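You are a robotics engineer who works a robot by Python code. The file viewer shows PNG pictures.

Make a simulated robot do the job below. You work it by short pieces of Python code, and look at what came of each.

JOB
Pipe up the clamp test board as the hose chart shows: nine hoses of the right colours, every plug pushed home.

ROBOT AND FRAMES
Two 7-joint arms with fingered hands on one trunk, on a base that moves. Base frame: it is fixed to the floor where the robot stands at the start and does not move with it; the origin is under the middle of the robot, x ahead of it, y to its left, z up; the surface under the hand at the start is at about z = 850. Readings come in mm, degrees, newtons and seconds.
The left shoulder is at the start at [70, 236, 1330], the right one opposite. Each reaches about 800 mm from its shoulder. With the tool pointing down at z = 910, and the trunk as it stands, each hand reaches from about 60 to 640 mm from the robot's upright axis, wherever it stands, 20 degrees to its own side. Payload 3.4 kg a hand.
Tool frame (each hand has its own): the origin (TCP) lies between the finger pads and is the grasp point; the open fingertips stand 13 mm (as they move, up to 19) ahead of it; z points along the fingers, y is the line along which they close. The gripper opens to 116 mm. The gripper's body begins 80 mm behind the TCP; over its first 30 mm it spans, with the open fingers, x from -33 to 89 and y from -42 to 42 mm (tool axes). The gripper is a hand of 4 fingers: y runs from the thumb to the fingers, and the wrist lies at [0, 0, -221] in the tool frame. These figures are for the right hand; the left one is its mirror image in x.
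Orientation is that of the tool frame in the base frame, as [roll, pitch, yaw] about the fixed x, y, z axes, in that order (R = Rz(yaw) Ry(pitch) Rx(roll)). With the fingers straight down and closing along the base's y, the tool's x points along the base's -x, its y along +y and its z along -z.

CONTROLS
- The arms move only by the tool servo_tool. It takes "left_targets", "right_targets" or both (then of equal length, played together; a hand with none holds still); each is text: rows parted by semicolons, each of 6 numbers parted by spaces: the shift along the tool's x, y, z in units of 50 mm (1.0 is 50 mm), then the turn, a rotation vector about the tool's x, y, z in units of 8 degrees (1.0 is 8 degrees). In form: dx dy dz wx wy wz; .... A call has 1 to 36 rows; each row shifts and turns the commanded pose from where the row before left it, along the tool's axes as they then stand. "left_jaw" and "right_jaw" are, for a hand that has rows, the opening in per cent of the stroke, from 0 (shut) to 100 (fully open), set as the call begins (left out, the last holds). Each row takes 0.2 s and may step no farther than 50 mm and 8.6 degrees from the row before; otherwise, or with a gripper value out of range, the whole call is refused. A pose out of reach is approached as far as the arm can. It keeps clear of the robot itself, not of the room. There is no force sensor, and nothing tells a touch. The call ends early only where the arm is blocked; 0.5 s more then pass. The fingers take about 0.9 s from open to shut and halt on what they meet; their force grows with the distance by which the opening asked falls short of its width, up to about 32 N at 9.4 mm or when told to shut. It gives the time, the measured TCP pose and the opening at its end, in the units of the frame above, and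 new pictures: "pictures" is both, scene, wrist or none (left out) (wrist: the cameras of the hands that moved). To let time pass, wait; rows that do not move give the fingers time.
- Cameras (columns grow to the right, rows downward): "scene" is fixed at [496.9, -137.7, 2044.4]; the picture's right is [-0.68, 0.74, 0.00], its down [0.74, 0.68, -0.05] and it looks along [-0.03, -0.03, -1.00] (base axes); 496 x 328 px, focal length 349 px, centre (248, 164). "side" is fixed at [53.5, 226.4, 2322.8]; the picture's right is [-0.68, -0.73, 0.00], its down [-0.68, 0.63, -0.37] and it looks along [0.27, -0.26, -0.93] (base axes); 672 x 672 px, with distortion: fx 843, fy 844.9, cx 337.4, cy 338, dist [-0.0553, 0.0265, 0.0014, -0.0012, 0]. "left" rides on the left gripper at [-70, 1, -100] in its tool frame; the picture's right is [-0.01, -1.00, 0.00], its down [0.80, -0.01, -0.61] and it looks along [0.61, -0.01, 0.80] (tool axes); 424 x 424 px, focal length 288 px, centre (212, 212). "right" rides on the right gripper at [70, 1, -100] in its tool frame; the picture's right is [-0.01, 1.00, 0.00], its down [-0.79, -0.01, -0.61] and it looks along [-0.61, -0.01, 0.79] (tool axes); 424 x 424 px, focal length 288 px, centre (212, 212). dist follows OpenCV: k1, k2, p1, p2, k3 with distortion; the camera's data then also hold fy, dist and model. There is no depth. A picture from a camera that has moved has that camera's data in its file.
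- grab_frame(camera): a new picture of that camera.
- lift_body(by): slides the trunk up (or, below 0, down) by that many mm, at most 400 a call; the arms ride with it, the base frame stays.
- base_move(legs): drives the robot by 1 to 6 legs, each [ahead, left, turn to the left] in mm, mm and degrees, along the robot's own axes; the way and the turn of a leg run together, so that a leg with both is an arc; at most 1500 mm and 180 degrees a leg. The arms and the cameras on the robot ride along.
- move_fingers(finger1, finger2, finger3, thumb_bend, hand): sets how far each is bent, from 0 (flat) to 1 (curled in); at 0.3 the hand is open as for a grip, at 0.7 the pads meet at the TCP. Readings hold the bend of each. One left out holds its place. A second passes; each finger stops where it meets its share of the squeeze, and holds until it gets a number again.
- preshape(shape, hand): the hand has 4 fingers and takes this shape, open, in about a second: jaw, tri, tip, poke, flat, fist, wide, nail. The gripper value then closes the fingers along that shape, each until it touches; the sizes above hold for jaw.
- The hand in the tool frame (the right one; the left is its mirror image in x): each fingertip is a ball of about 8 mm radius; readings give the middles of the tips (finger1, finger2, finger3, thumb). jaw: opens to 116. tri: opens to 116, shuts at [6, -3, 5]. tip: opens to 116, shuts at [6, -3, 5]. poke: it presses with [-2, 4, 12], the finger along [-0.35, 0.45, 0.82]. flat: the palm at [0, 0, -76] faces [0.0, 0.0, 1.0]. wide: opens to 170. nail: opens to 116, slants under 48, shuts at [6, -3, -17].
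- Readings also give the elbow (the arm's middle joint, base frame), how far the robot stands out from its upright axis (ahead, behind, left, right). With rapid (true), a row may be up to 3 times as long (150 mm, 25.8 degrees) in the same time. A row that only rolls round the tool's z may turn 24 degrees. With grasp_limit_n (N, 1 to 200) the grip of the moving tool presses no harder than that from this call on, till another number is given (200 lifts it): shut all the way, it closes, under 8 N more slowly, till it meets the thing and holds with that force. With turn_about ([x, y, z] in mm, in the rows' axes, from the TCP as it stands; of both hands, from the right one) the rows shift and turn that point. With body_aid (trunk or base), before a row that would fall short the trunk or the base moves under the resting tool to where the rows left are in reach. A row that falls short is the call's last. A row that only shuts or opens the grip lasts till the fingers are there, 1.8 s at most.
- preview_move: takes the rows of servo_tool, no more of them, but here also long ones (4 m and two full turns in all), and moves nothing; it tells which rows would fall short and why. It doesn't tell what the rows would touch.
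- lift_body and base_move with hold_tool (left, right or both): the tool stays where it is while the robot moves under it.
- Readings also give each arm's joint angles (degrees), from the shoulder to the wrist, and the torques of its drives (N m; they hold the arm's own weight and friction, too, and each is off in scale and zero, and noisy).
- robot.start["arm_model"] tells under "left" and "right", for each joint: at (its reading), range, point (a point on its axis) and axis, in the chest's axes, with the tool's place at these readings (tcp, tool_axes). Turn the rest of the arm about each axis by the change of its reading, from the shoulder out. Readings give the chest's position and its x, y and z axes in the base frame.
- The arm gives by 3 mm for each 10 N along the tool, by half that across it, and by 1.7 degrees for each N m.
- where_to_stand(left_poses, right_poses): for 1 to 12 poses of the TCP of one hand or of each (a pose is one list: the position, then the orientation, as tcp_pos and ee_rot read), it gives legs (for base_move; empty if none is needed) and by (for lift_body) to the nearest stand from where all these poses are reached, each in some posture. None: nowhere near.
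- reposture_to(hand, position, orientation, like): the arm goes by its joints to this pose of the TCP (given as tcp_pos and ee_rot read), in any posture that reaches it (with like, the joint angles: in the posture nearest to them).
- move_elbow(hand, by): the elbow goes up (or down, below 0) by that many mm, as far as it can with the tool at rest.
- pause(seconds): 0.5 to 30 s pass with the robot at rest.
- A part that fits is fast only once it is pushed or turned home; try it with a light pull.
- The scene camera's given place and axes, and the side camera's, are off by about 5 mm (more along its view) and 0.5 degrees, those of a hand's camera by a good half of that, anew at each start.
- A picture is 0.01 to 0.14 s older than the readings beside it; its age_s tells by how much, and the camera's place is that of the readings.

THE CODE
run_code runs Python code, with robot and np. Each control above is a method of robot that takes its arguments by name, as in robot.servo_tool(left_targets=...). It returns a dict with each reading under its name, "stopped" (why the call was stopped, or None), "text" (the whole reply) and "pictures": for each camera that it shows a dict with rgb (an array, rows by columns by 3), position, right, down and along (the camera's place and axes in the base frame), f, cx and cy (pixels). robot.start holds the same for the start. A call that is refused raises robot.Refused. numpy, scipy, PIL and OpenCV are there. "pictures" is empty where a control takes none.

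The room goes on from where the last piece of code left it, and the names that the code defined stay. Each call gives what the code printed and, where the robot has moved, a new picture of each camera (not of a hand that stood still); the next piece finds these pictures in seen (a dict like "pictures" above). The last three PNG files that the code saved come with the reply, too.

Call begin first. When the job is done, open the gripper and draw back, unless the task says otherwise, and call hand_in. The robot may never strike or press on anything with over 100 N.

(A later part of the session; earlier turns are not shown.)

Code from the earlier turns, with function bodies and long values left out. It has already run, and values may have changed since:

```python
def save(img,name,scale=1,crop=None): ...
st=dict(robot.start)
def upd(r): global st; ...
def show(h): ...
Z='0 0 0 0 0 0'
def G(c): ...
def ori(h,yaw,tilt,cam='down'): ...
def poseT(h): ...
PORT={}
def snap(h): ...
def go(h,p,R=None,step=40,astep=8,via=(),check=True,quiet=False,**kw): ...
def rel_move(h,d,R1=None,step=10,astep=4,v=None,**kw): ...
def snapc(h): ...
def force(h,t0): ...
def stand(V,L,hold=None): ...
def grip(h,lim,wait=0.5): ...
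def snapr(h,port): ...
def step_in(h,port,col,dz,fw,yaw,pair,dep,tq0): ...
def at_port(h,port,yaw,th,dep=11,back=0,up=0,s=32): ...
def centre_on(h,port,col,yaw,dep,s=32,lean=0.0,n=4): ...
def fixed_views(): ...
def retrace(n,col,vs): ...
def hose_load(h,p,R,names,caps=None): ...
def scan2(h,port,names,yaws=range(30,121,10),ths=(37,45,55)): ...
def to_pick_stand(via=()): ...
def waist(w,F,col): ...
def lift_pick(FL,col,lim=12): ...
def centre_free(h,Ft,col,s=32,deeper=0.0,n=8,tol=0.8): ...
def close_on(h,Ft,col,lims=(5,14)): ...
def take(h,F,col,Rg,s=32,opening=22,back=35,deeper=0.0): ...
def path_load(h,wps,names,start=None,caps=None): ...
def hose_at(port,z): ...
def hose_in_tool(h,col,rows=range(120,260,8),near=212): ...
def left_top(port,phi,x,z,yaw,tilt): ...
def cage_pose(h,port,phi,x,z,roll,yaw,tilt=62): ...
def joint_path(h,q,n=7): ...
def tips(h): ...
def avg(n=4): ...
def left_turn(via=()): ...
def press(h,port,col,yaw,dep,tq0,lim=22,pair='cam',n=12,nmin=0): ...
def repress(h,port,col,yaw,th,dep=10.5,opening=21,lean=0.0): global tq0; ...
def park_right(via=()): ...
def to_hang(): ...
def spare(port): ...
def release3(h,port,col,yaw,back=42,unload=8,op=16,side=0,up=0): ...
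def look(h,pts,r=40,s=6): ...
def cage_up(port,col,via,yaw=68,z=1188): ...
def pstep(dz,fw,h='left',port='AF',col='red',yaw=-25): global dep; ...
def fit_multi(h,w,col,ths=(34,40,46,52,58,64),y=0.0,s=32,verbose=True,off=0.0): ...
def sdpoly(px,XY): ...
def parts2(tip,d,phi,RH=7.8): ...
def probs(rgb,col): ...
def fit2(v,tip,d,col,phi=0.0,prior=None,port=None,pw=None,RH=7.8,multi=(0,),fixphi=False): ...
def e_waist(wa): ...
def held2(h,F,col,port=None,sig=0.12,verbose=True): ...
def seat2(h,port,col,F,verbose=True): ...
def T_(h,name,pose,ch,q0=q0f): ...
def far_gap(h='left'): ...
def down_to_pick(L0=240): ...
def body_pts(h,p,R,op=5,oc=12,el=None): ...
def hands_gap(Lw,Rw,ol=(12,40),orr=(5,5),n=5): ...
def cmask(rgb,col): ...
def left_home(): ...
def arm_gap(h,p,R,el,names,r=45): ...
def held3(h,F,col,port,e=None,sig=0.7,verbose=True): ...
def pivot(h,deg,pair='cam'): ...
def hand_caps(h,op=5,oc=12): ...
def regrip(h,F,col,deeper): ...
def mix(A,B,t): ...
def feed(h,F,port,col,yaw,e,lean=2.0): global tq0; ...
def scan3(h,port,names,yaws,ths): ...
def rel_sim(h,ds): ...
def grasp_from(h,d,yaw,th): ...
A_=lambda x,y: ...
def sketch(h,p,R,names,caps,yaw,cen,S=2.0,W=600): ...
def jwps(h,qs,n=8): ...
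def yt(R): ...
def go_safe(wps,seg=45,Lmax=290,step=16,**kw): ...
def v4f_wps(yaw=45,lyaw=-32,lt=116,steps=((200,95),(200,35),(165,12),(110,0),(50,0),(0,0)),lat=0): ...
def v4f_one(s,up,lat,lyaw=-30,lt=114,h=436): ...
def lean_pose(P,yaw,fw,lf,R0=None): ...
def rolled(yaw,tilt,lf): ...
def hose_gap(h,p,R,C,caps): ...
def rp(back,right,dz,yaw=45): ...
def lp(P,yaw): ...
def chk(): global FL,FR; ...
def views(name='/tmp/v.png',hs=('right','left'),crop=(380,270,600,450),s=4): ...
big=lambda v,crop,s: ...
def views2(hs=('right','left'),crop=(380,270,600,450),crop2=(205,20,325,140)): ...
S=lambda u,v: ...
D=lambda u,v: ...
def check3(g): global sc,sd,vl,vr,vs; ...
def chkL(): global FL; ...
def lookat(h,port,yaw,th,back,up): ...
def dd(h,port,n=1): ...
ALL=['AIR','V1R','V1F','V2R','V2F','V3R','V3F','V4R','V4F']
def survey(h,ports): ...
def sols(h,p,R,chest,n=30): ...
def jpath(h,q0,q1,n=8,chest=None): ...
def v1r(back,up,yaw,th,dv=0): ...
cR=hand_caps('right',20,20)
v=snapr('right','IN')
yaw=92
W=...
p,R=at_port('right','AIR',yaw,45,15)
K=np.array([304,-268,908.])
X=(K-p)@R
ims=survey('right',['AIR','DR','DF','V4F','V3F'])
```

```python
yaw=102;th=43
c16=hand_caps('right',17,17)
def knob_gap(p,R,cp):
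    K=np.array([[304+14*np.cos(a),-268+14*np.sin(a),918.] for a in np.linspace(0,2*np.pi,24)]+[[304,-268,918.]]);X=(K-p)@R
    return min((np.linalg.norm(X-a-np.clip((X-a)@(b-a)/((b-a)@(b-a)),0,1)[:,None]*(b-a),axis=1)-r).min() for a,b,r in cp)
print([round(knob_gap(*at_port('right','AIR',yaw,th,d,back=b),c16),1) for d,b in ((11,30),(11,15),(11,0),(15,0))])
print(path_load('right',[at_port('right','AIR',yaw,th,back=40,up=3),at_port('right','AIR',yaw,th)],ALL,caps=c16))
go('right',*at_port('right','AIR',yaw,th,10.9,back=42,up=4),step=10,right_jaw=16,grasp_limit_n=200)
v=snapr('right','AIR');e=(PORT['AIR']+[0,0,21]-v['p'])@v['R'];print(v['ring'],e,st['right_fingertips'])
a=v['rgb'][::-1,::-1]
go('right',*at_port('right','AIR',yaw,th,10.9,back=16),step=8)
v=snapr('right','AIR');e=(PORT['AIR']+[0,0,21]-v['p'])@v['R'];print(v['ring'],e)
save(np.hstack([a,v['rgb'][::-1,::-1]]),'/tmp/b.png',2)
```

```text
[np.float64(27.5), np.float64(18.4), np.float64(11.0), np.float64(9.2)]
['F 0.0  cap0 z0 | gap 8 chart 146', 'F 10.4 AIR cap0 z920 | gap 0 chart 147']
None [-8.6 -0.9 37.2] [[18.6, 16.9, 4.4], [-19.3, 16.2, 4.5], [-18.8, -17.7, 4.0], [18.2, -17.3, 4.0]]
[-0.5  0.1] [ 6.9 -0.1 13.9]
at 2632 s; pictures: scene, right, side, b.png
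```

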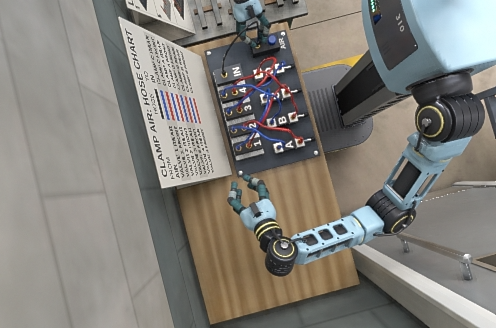

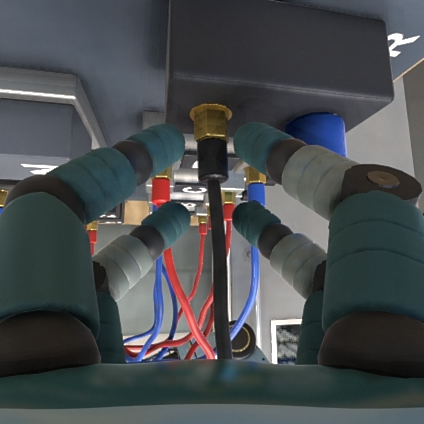

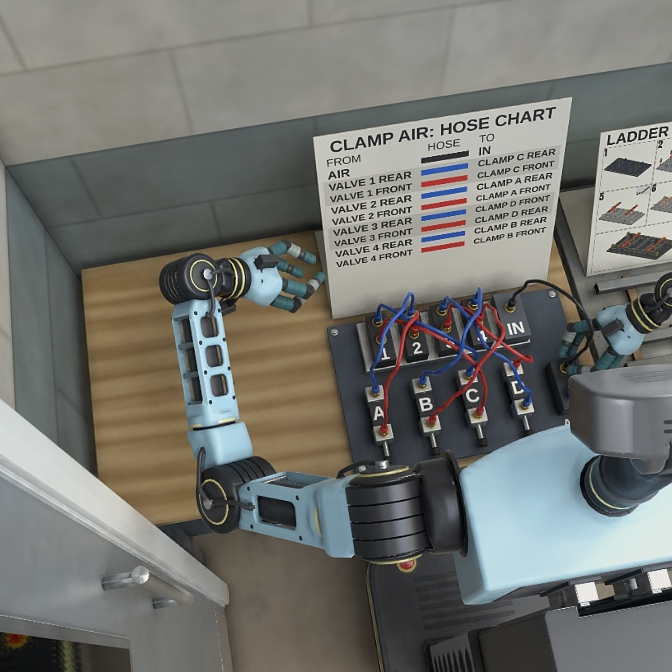

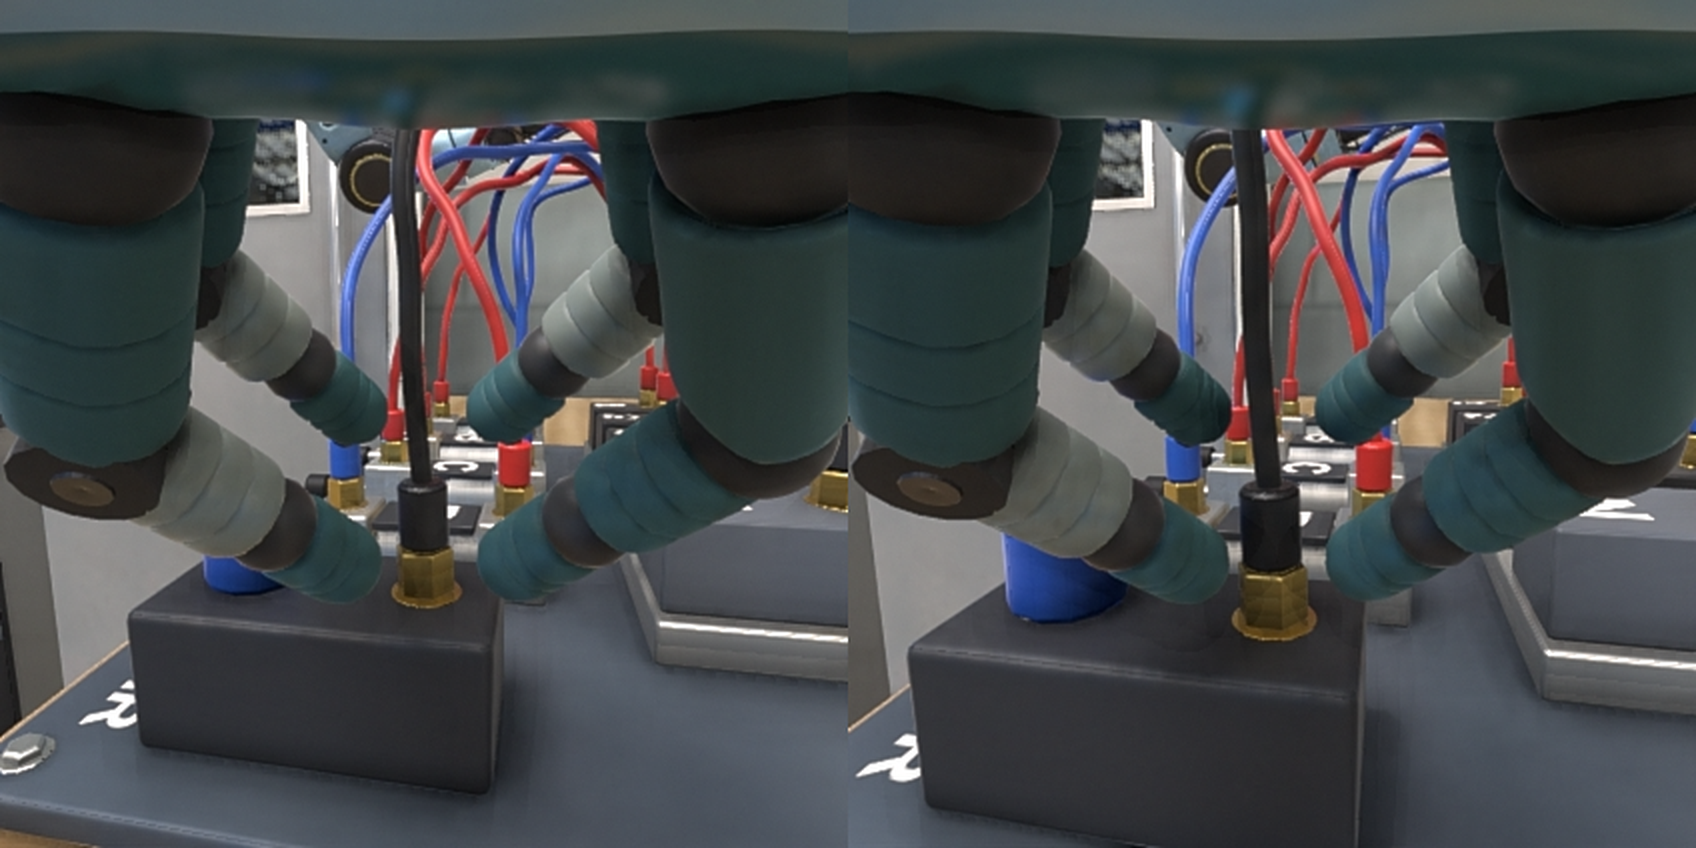

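```python
h='right'
go(h,*at_port(h,'AIR',yaw,th,10.9,back=3),step=6)
dep,im=centre_on(h,'AIR','black',yaw,10.9);ims=[im];tq0=st[h+'_joint torques']
for lim in (5,14): grip(h,lim,0)
dep,o,f,im=step_in(h,'AIR','black',0,0,yaw,'cam',dep,tq0);ims.append(im)
if abs(o)<4:
    dep,i2=press(h,'AIR','black',yaw,dep,tq0,nmin=5,n=6);ims+=i2[-2:]
save(np.hstack(ims),'/tmp/a.png');show('right');print(knob_gap(*poseT('right'),hand_caps('right',5,12)))
```

```text
centre: fwd 3.7 left 0.2 up 0.4 dep 10.1 [-1.   1.6]
  centre: fwd 0.7 left 0.2 up 0.1 dep 10.1 [-0.3  1.1]
  grip 5 [0.66, 0.71, 0.71, 0.67] [[19.0, 13.6, 4.3], [-18.6, 5.5, 5.2], [-19.0, -6.7, 3.8], [18.0, -12.5, 3.8]]
  grip 14 [0.67, 0.72, 0.71, 0.67] [[19.1, 13.0, 4.2], [-20.5, 3.8, 3.6], [-19.5, -5.4, 4.0], [18.0, -9.4, 3.2]]
  depth 10.2 F [ 1.2  1.1 -0.5] gap 22.4   in hand: s 32.0  beyond pads -0.9  y -0.1  th 42.6  side lean -1.7  width 4.8 sc []
  depth 10.2 F [0.5 0.3 3.1] gap 22.4   in hand: s 31.7  beyond pads -0.7  y -0.2  th 42.3  side lean -1.9  width 4.4 sc []
  depth 11.4 F [0.9 1.3 9.3] gap 22.4   in hand: s 30.9  beyond pads -0.9  y -0.1  th 42.5  side lean -1.8  width 4.4 sc []
  depth 11.4 F [ 0.8  1.4 13.2] gap 22.4   in hand: s 30.7  beyond pads -0.5  y -0.1  th 42.3  side lean -1.8  width 4.5 sc []
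  depth 11.4 F [ 1.7  1.2 18.2] gap 22.6   in hand: s 29.3  beyond pads -1.5  y 0.3  th 42.4  side lean -1.0  width 4.5 sc []
  depth 11.6 F [ 2.9  0.9 21. ] gap 22.6   in hand: s 27.2  beyond pads -1.7  y 0.5  th 42.4  side lean -0.7  width 4.8 sc []
right T [ 351.9 -254.7  930.9] x [0.15, -0.72, -0.68] z [-0.14, 0.67, -0.73] w 4.8 q [6.0, 46.6, -30.4, 100.6, -93.7, 73.0, 5.8] elb [ 111.9 -526.1 1156.2]
11.161853712664126
at 2640 s; pictures: scene, right, side, a.png
```

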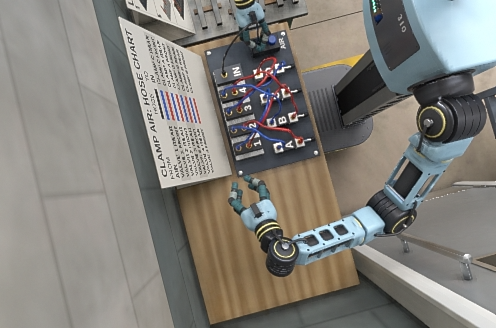

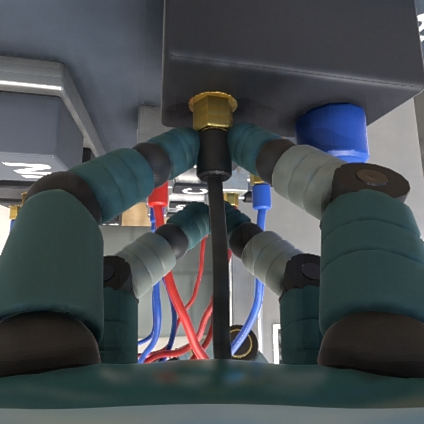

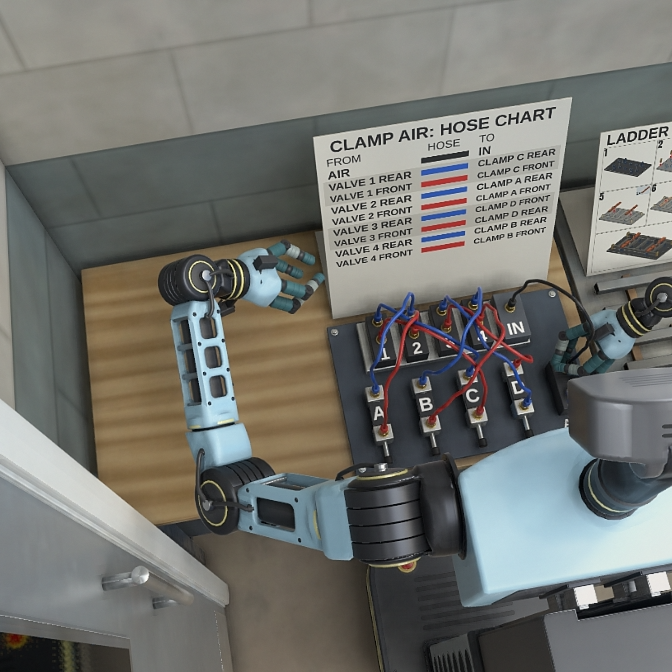

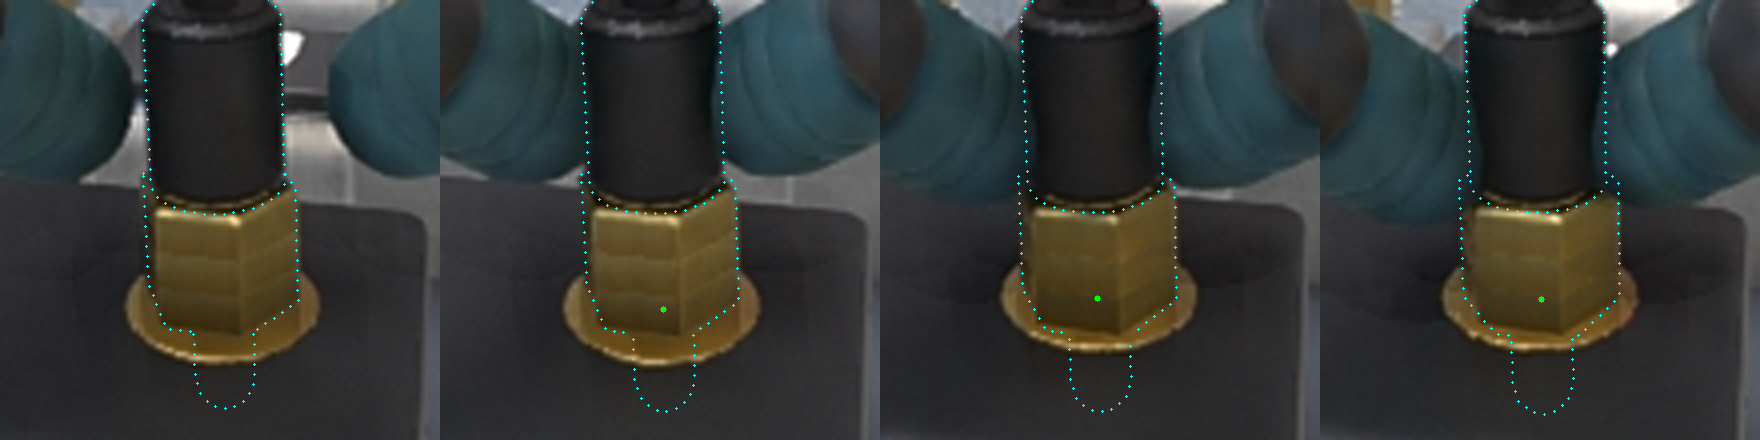

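```python
rel_move('right',[0,0,8],step=3);print(force('right',tq0))
upd(robot.servo_tool(right_targets=Z,right_jaw=15,grasp_limit_n=200));print(st['right_fingertips'],force('right',tq0),knob_gap(*poseT('right'),c16))
go('right',*at_port('right','AIR',yaw,th,back=45,up=6),via=[at_port('right','AIR',yaw,th,back=14,up=2)],step=6)
go('right',*at_port('right','AIR',92,45,back=58,up=24),step=10,right_jaw=21)
ims=survey('right',['AIR','DR']);save(np.hstack(ims),'/tmp/a.png')
save(snap('right')['rgb'][::-1,::-1].copy(),'/tmp/b.png',2)
```

```text
[2.5 3.8 3. ]
[[19.3, 16.9, 4.8], [-18.7, 15.7, 4.3], [-19.2, -16.5, 4.6], [18.0, -17.2, 4.4]] [-0.4  0.2  0.9] 9.802076304780822
  (no ring)
AIR 12.8 at 186 mm
  (no ring)
DR 12.4 at 271 mm
at 2645 s; pictures: scene, right, side, a.png, b.png
```

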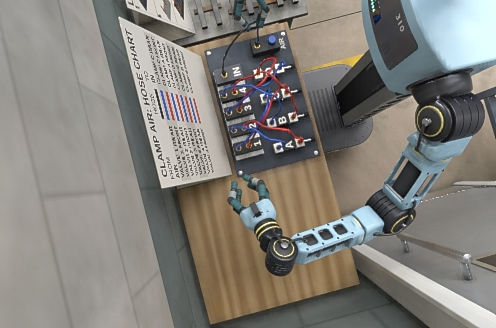

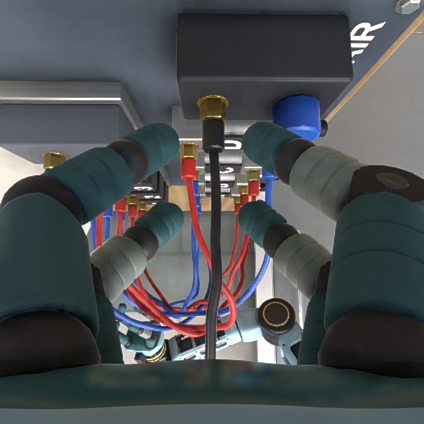

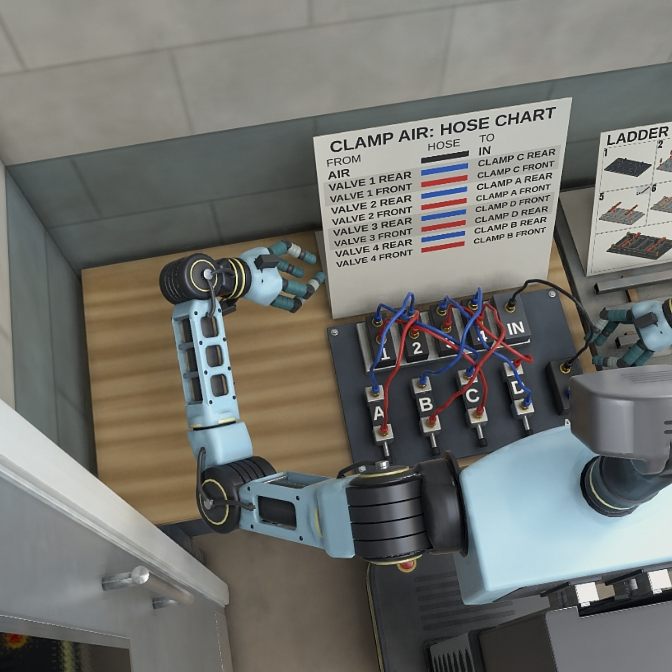

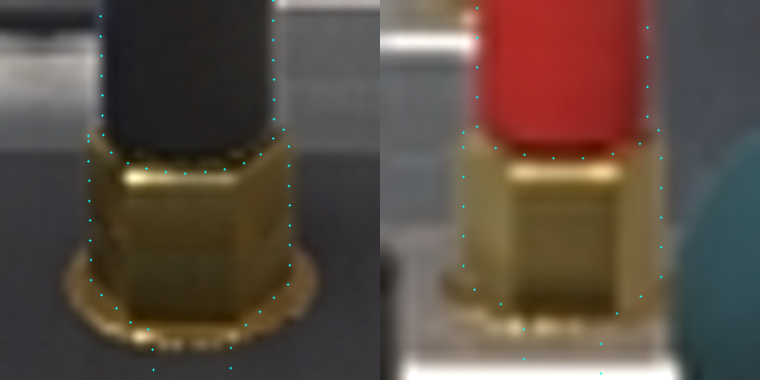

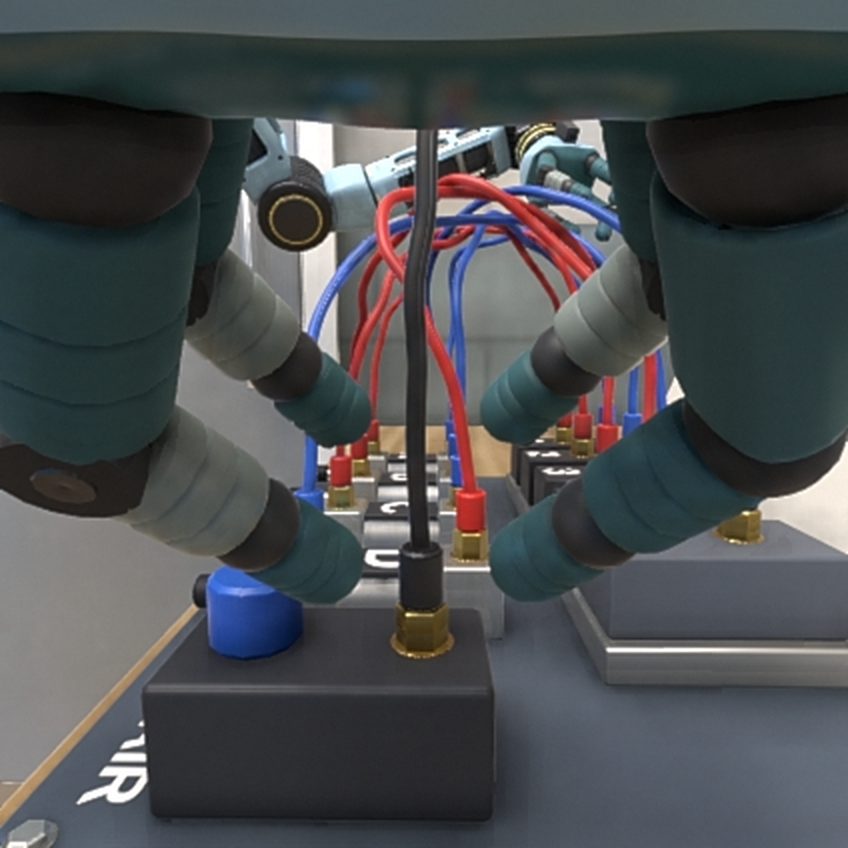

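```python
W=[(np.array([385,-335,985.]),ori('right',86,47)),(np.array([422,-300,985.]),ori('right',77,48)),(np.array([428,-268,980.]),ori('right',77,48))]
print(path_load('right',W,ALL,caps=hand_caps('right',26,26)))
go('right',*W[-1],via=W[:-1],step=14,astep=4,right_jaw=30)
ims=survey('right',['V3F','V3R','V4F','V4R','V2F']);save(np.hstack(ims),'/tmp/a.png')
im=snap('right')['rgb'][::-1,::-1].copy();save(im,'/tmp/b.png',6,(130,210,330,340))
```

```text
['F 0.0  cap0 z0 | gap 23 chart 142', 'F 0.0  cap0 z0 | gap 19 chart 114', 'F 0.0  cap0 z0 | gap 9 chart 107']
  (no ring)
V3F 11.1 at 330 mm
  (no ring)
V3R 11.3 at 338 mm
  (no ring)
V4F 11.0 at 274 mm
  (no ring)
V4R 11.0 at 284 mm
  (no ring)
V2F 10.9 at 387 mm
at 2648 s; pictures: scene, right, side, a.png, b.png
```

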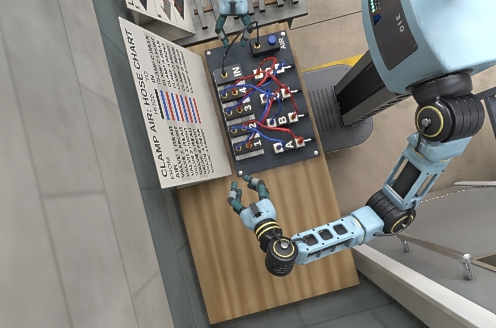

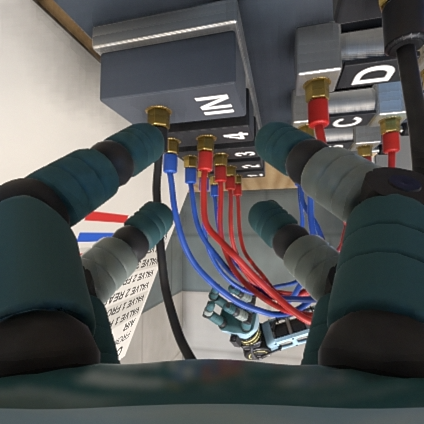

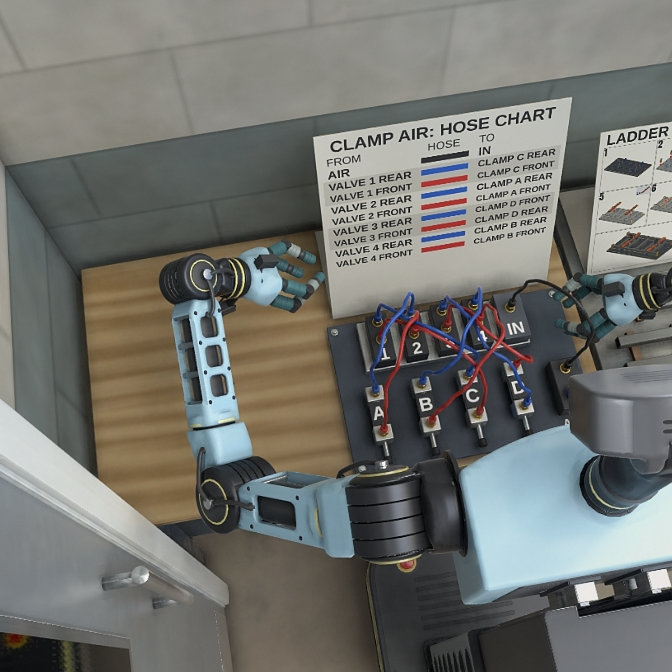

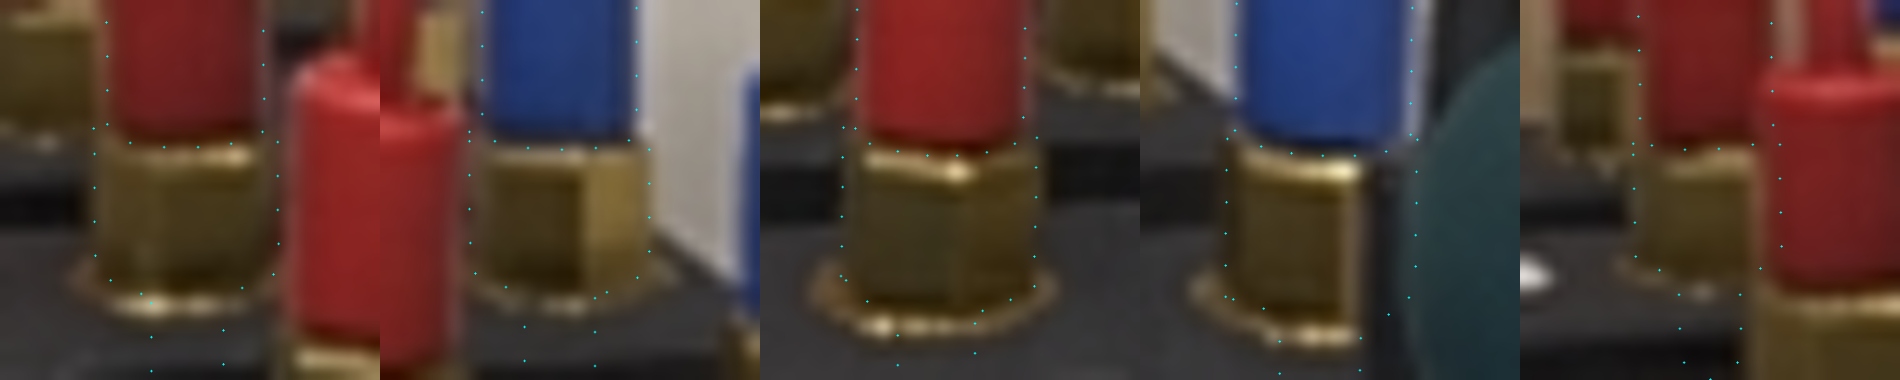

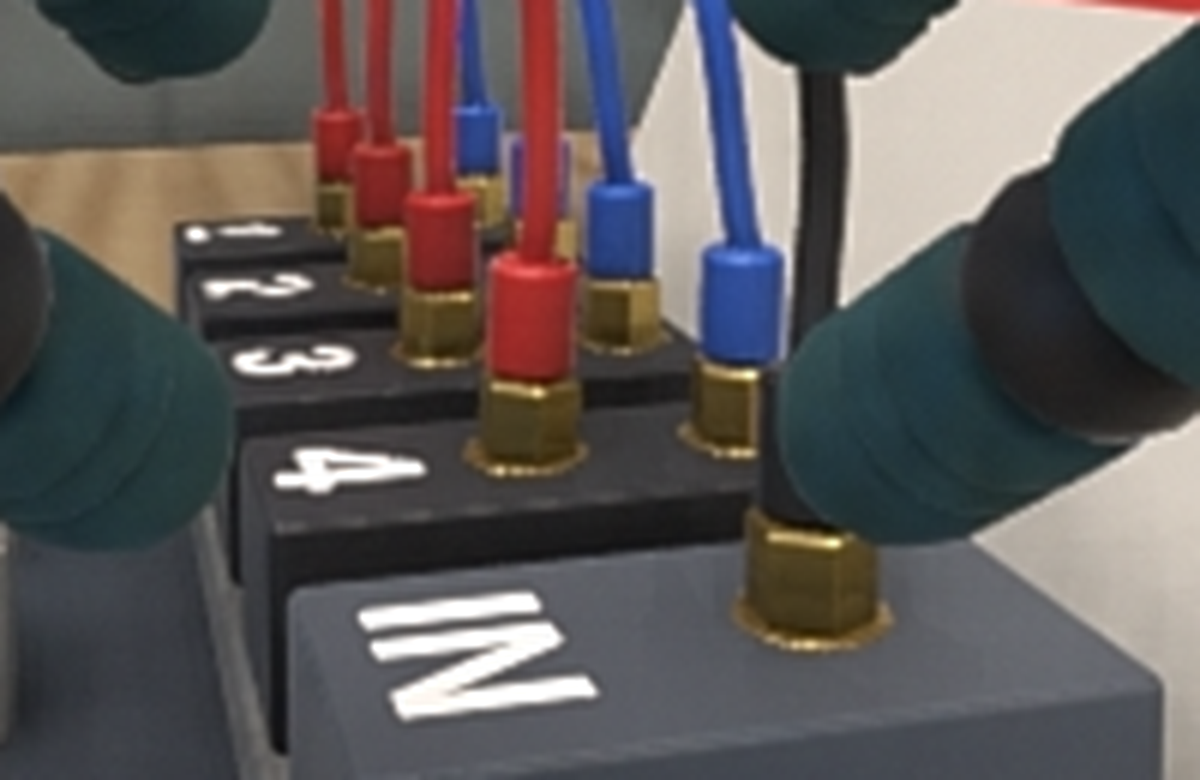

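```python
W=[(np.array([418,-320,990.]),ori('right',77,48)),(np.array([425,-380,1050.]),ori('right',75,48)),(np.array([450,-410,1180.]),ori('right',55,48))]
print(path_load('right',W,ALL,caps=hand_caps('right',26,26)))
go('right',*W[-1],via=W[:-1],step=18,astep=5);show('right')
go_safe([(np.array([520,200,1170.]),ori('left',-72,52))],seg=50,step=18,Lmax=335)
stand(-52,-160,'right');stand(-122,-165,'right');show('left');show('right')
sd,sc=fixed_views()
save(big(sd,(300,80,640,490),4),'/tmp/a.png');save(big(sc,(195,10,335,190),8),'/tmp/b.png')
```

```text
['F 0.0  cap0 z0 | gap 9 chart 110', 'F 0.0  cap0 z0 | gap 38 chart 122', 'F 0.0  cap0 z0 | gap 96 chart 140']
right T [ 449.2 -411.2 1180.2] x [-0.39, -0.54, -0.75] z [0.43, 0.61, -0.67] w 33.8 q [-19.8, 69.1, 27.4, 116.3, -73.6, 67.0, 47.5] elb [  57.9 -596.8 1264.1]
   elbow [ 177.  328. 1182.] q [21, 44, 3, 90, -87, 93, 28]
   elbow [ 184.  332. 1191.] q [24, 46, 4, 88, -86, 95, 29]
stand [ -52.1 -160.5 1351.8]
stand [-121.4 -164.6 1351.8]
left T [ 394.1  137.  1167.8] x [0.19, -0.58, 0.79] z [0.25, -0.75, -0.61] w 17.6 q [24.4, 45.8, 3.8, 88.6, -86.0, 94.9, 29.1] elb [  53.2  265.1 1195.6]
right T [ 449.7 -408.  1179.2] x [-0.39, -0.54, -0.74] z [0.42, 0.61, -0.67] w 33.8 q [41.5, 54.4, -27.9, 94.1, -88.2, 69.4, 54.3] elb [  71.5 -617.  1240.8]
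at 2660 s; pictures: scene, right, left, side, a.png, b.png
```

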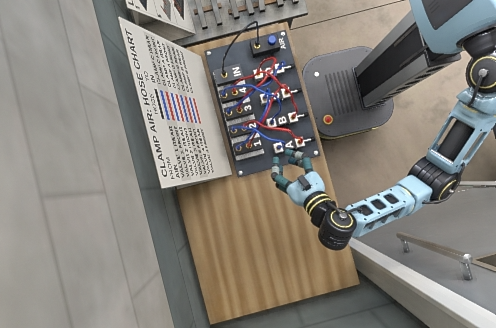

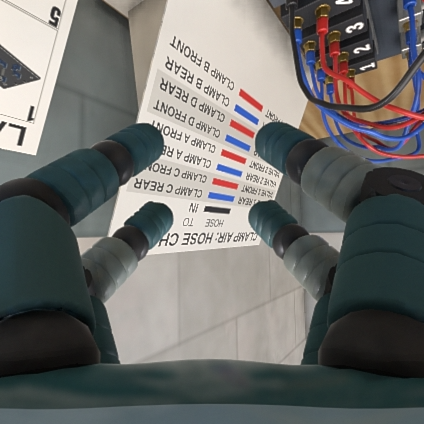

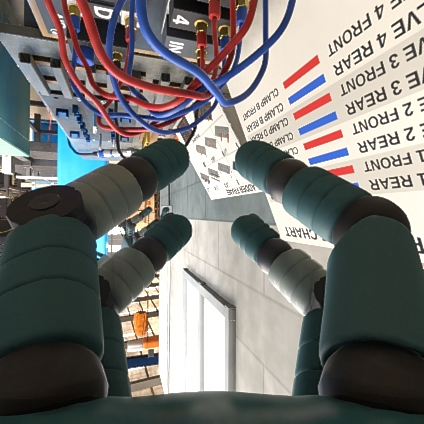

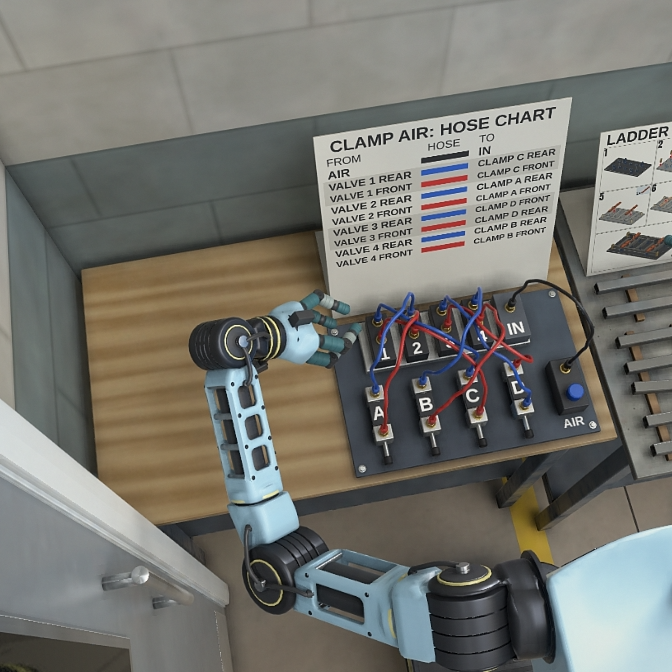

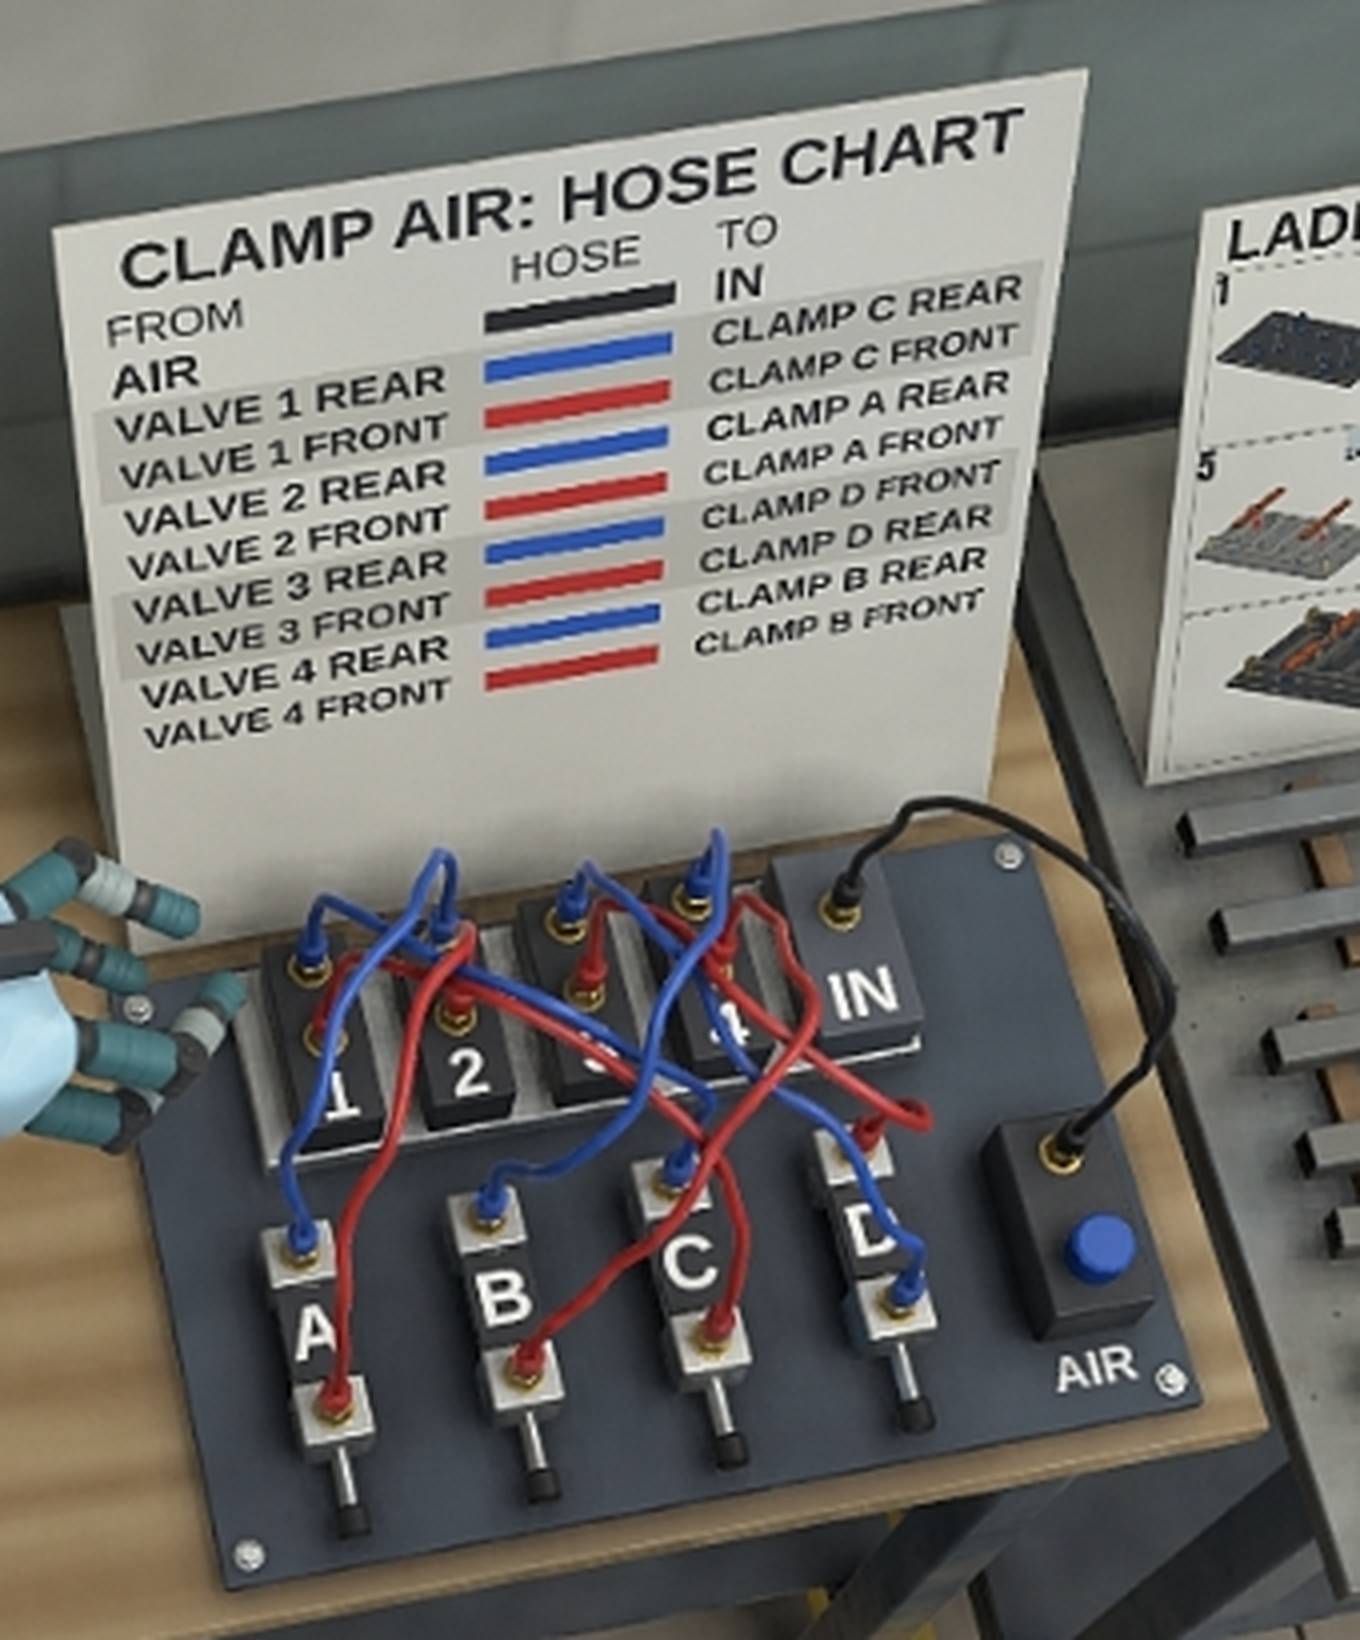

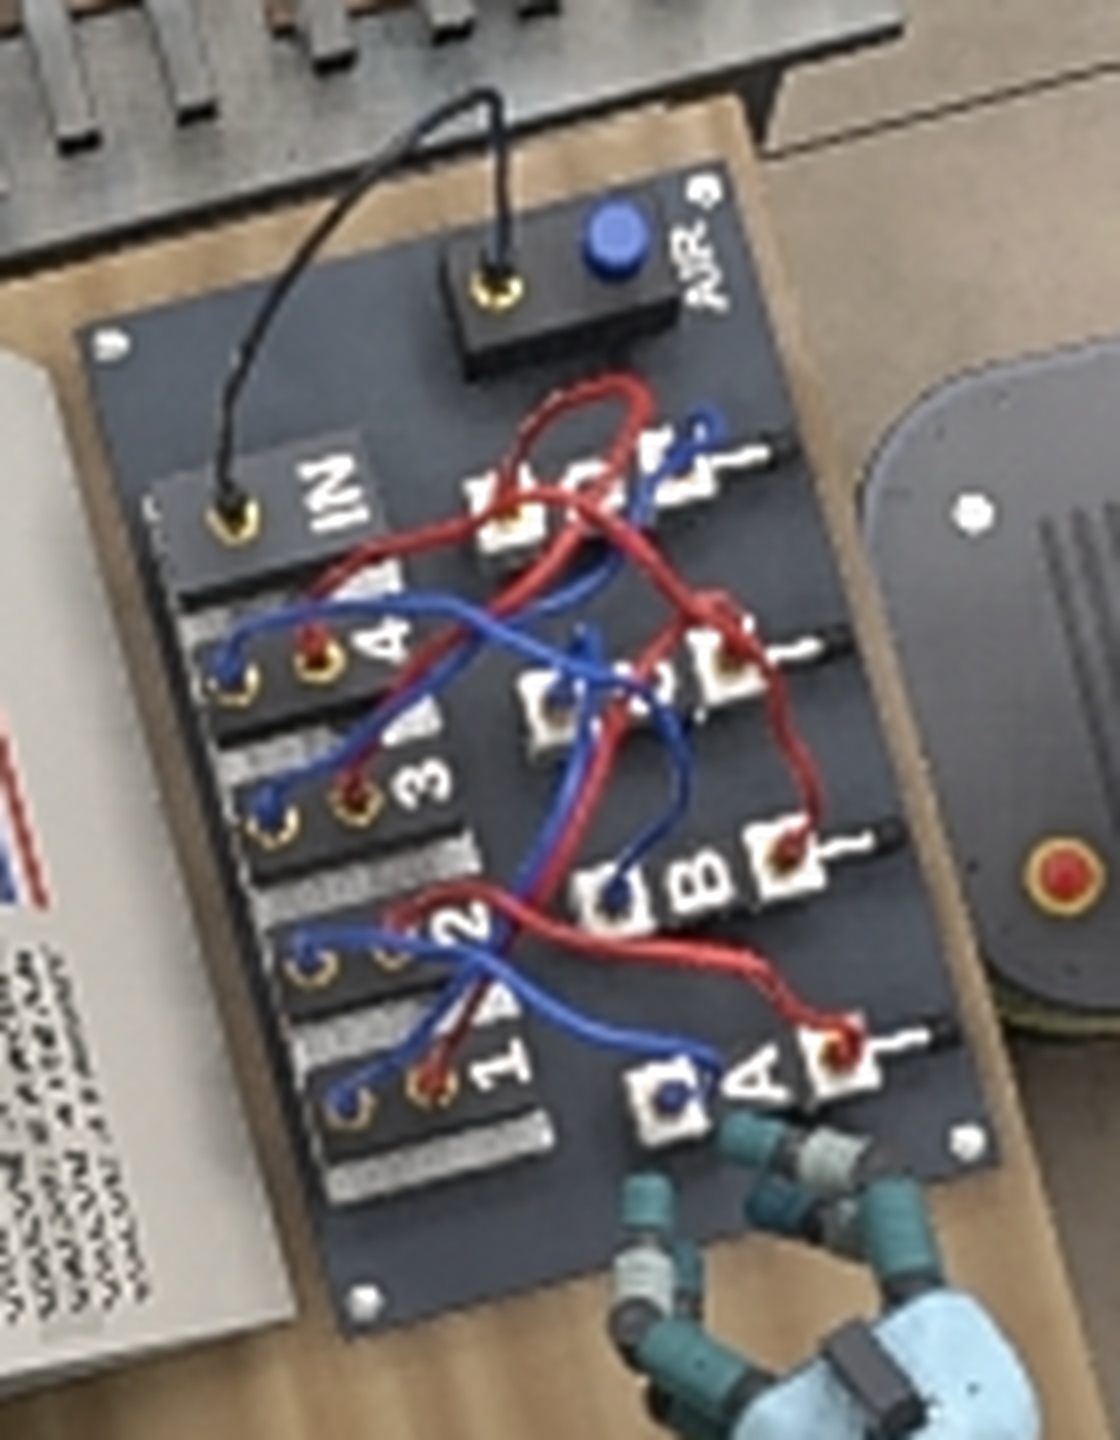

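```python
W=[(np.array([360,150,1080.]),ori('left',-82,50)),(np.array([335,145,985.]),ori('left',-90,48))]
print(path_load('left',W,ALL,caps=hand_caps('left',17,17)))
go_safe(W,seg=50,step=16,Lmax=300)
ims=survey('left',['AF','BF','CF','AR','BR']);save(np.hstack(ims),'/tmp/a.png')
s0=robot.start['pictures']['side']['rgb'];s1=G('side')['rgb'];save(np.hstack([s0,s1]),'/tmp/b.png',1.4)
c0=robot.start['pictures']['scene']['rgb'];c1=G('scene')['rgb'];save(np.hstack([c0,c1]),'/tmp/c.png',1.9)
```

```text
['F 0.0  cap0 z0 | gap 53 chart 207', 'F 0.0  cap0 z0 | gap 34 chart 191']
   elbow [  40.  268. 1182.] q [20, 46, 3, 86, -85, 96, 20]
   elbow [  35.  266. 1176.] q [18, 46, 1, 81, -86, 96, 11]
   elbow [  36.  261. 1171.] q [17, 44, -2, 77, -89, 96, 2]
   elbow [  37.  250. 1164.] q [16, 42, -5, 72, -91, 94, -6]
  (no ring)
AF 12.3 at 216 mm
  (no ring)
BF 12.1 at 292 mm
  (no ring)
CF 12.2 at 372 mm
  (no ring)
AR 12.4 at 215 mm
  (no ring)
BR 12.6 at 291 mm
at 2665 s; pictures: scene, left, side, a.png, b.png, c.png
```

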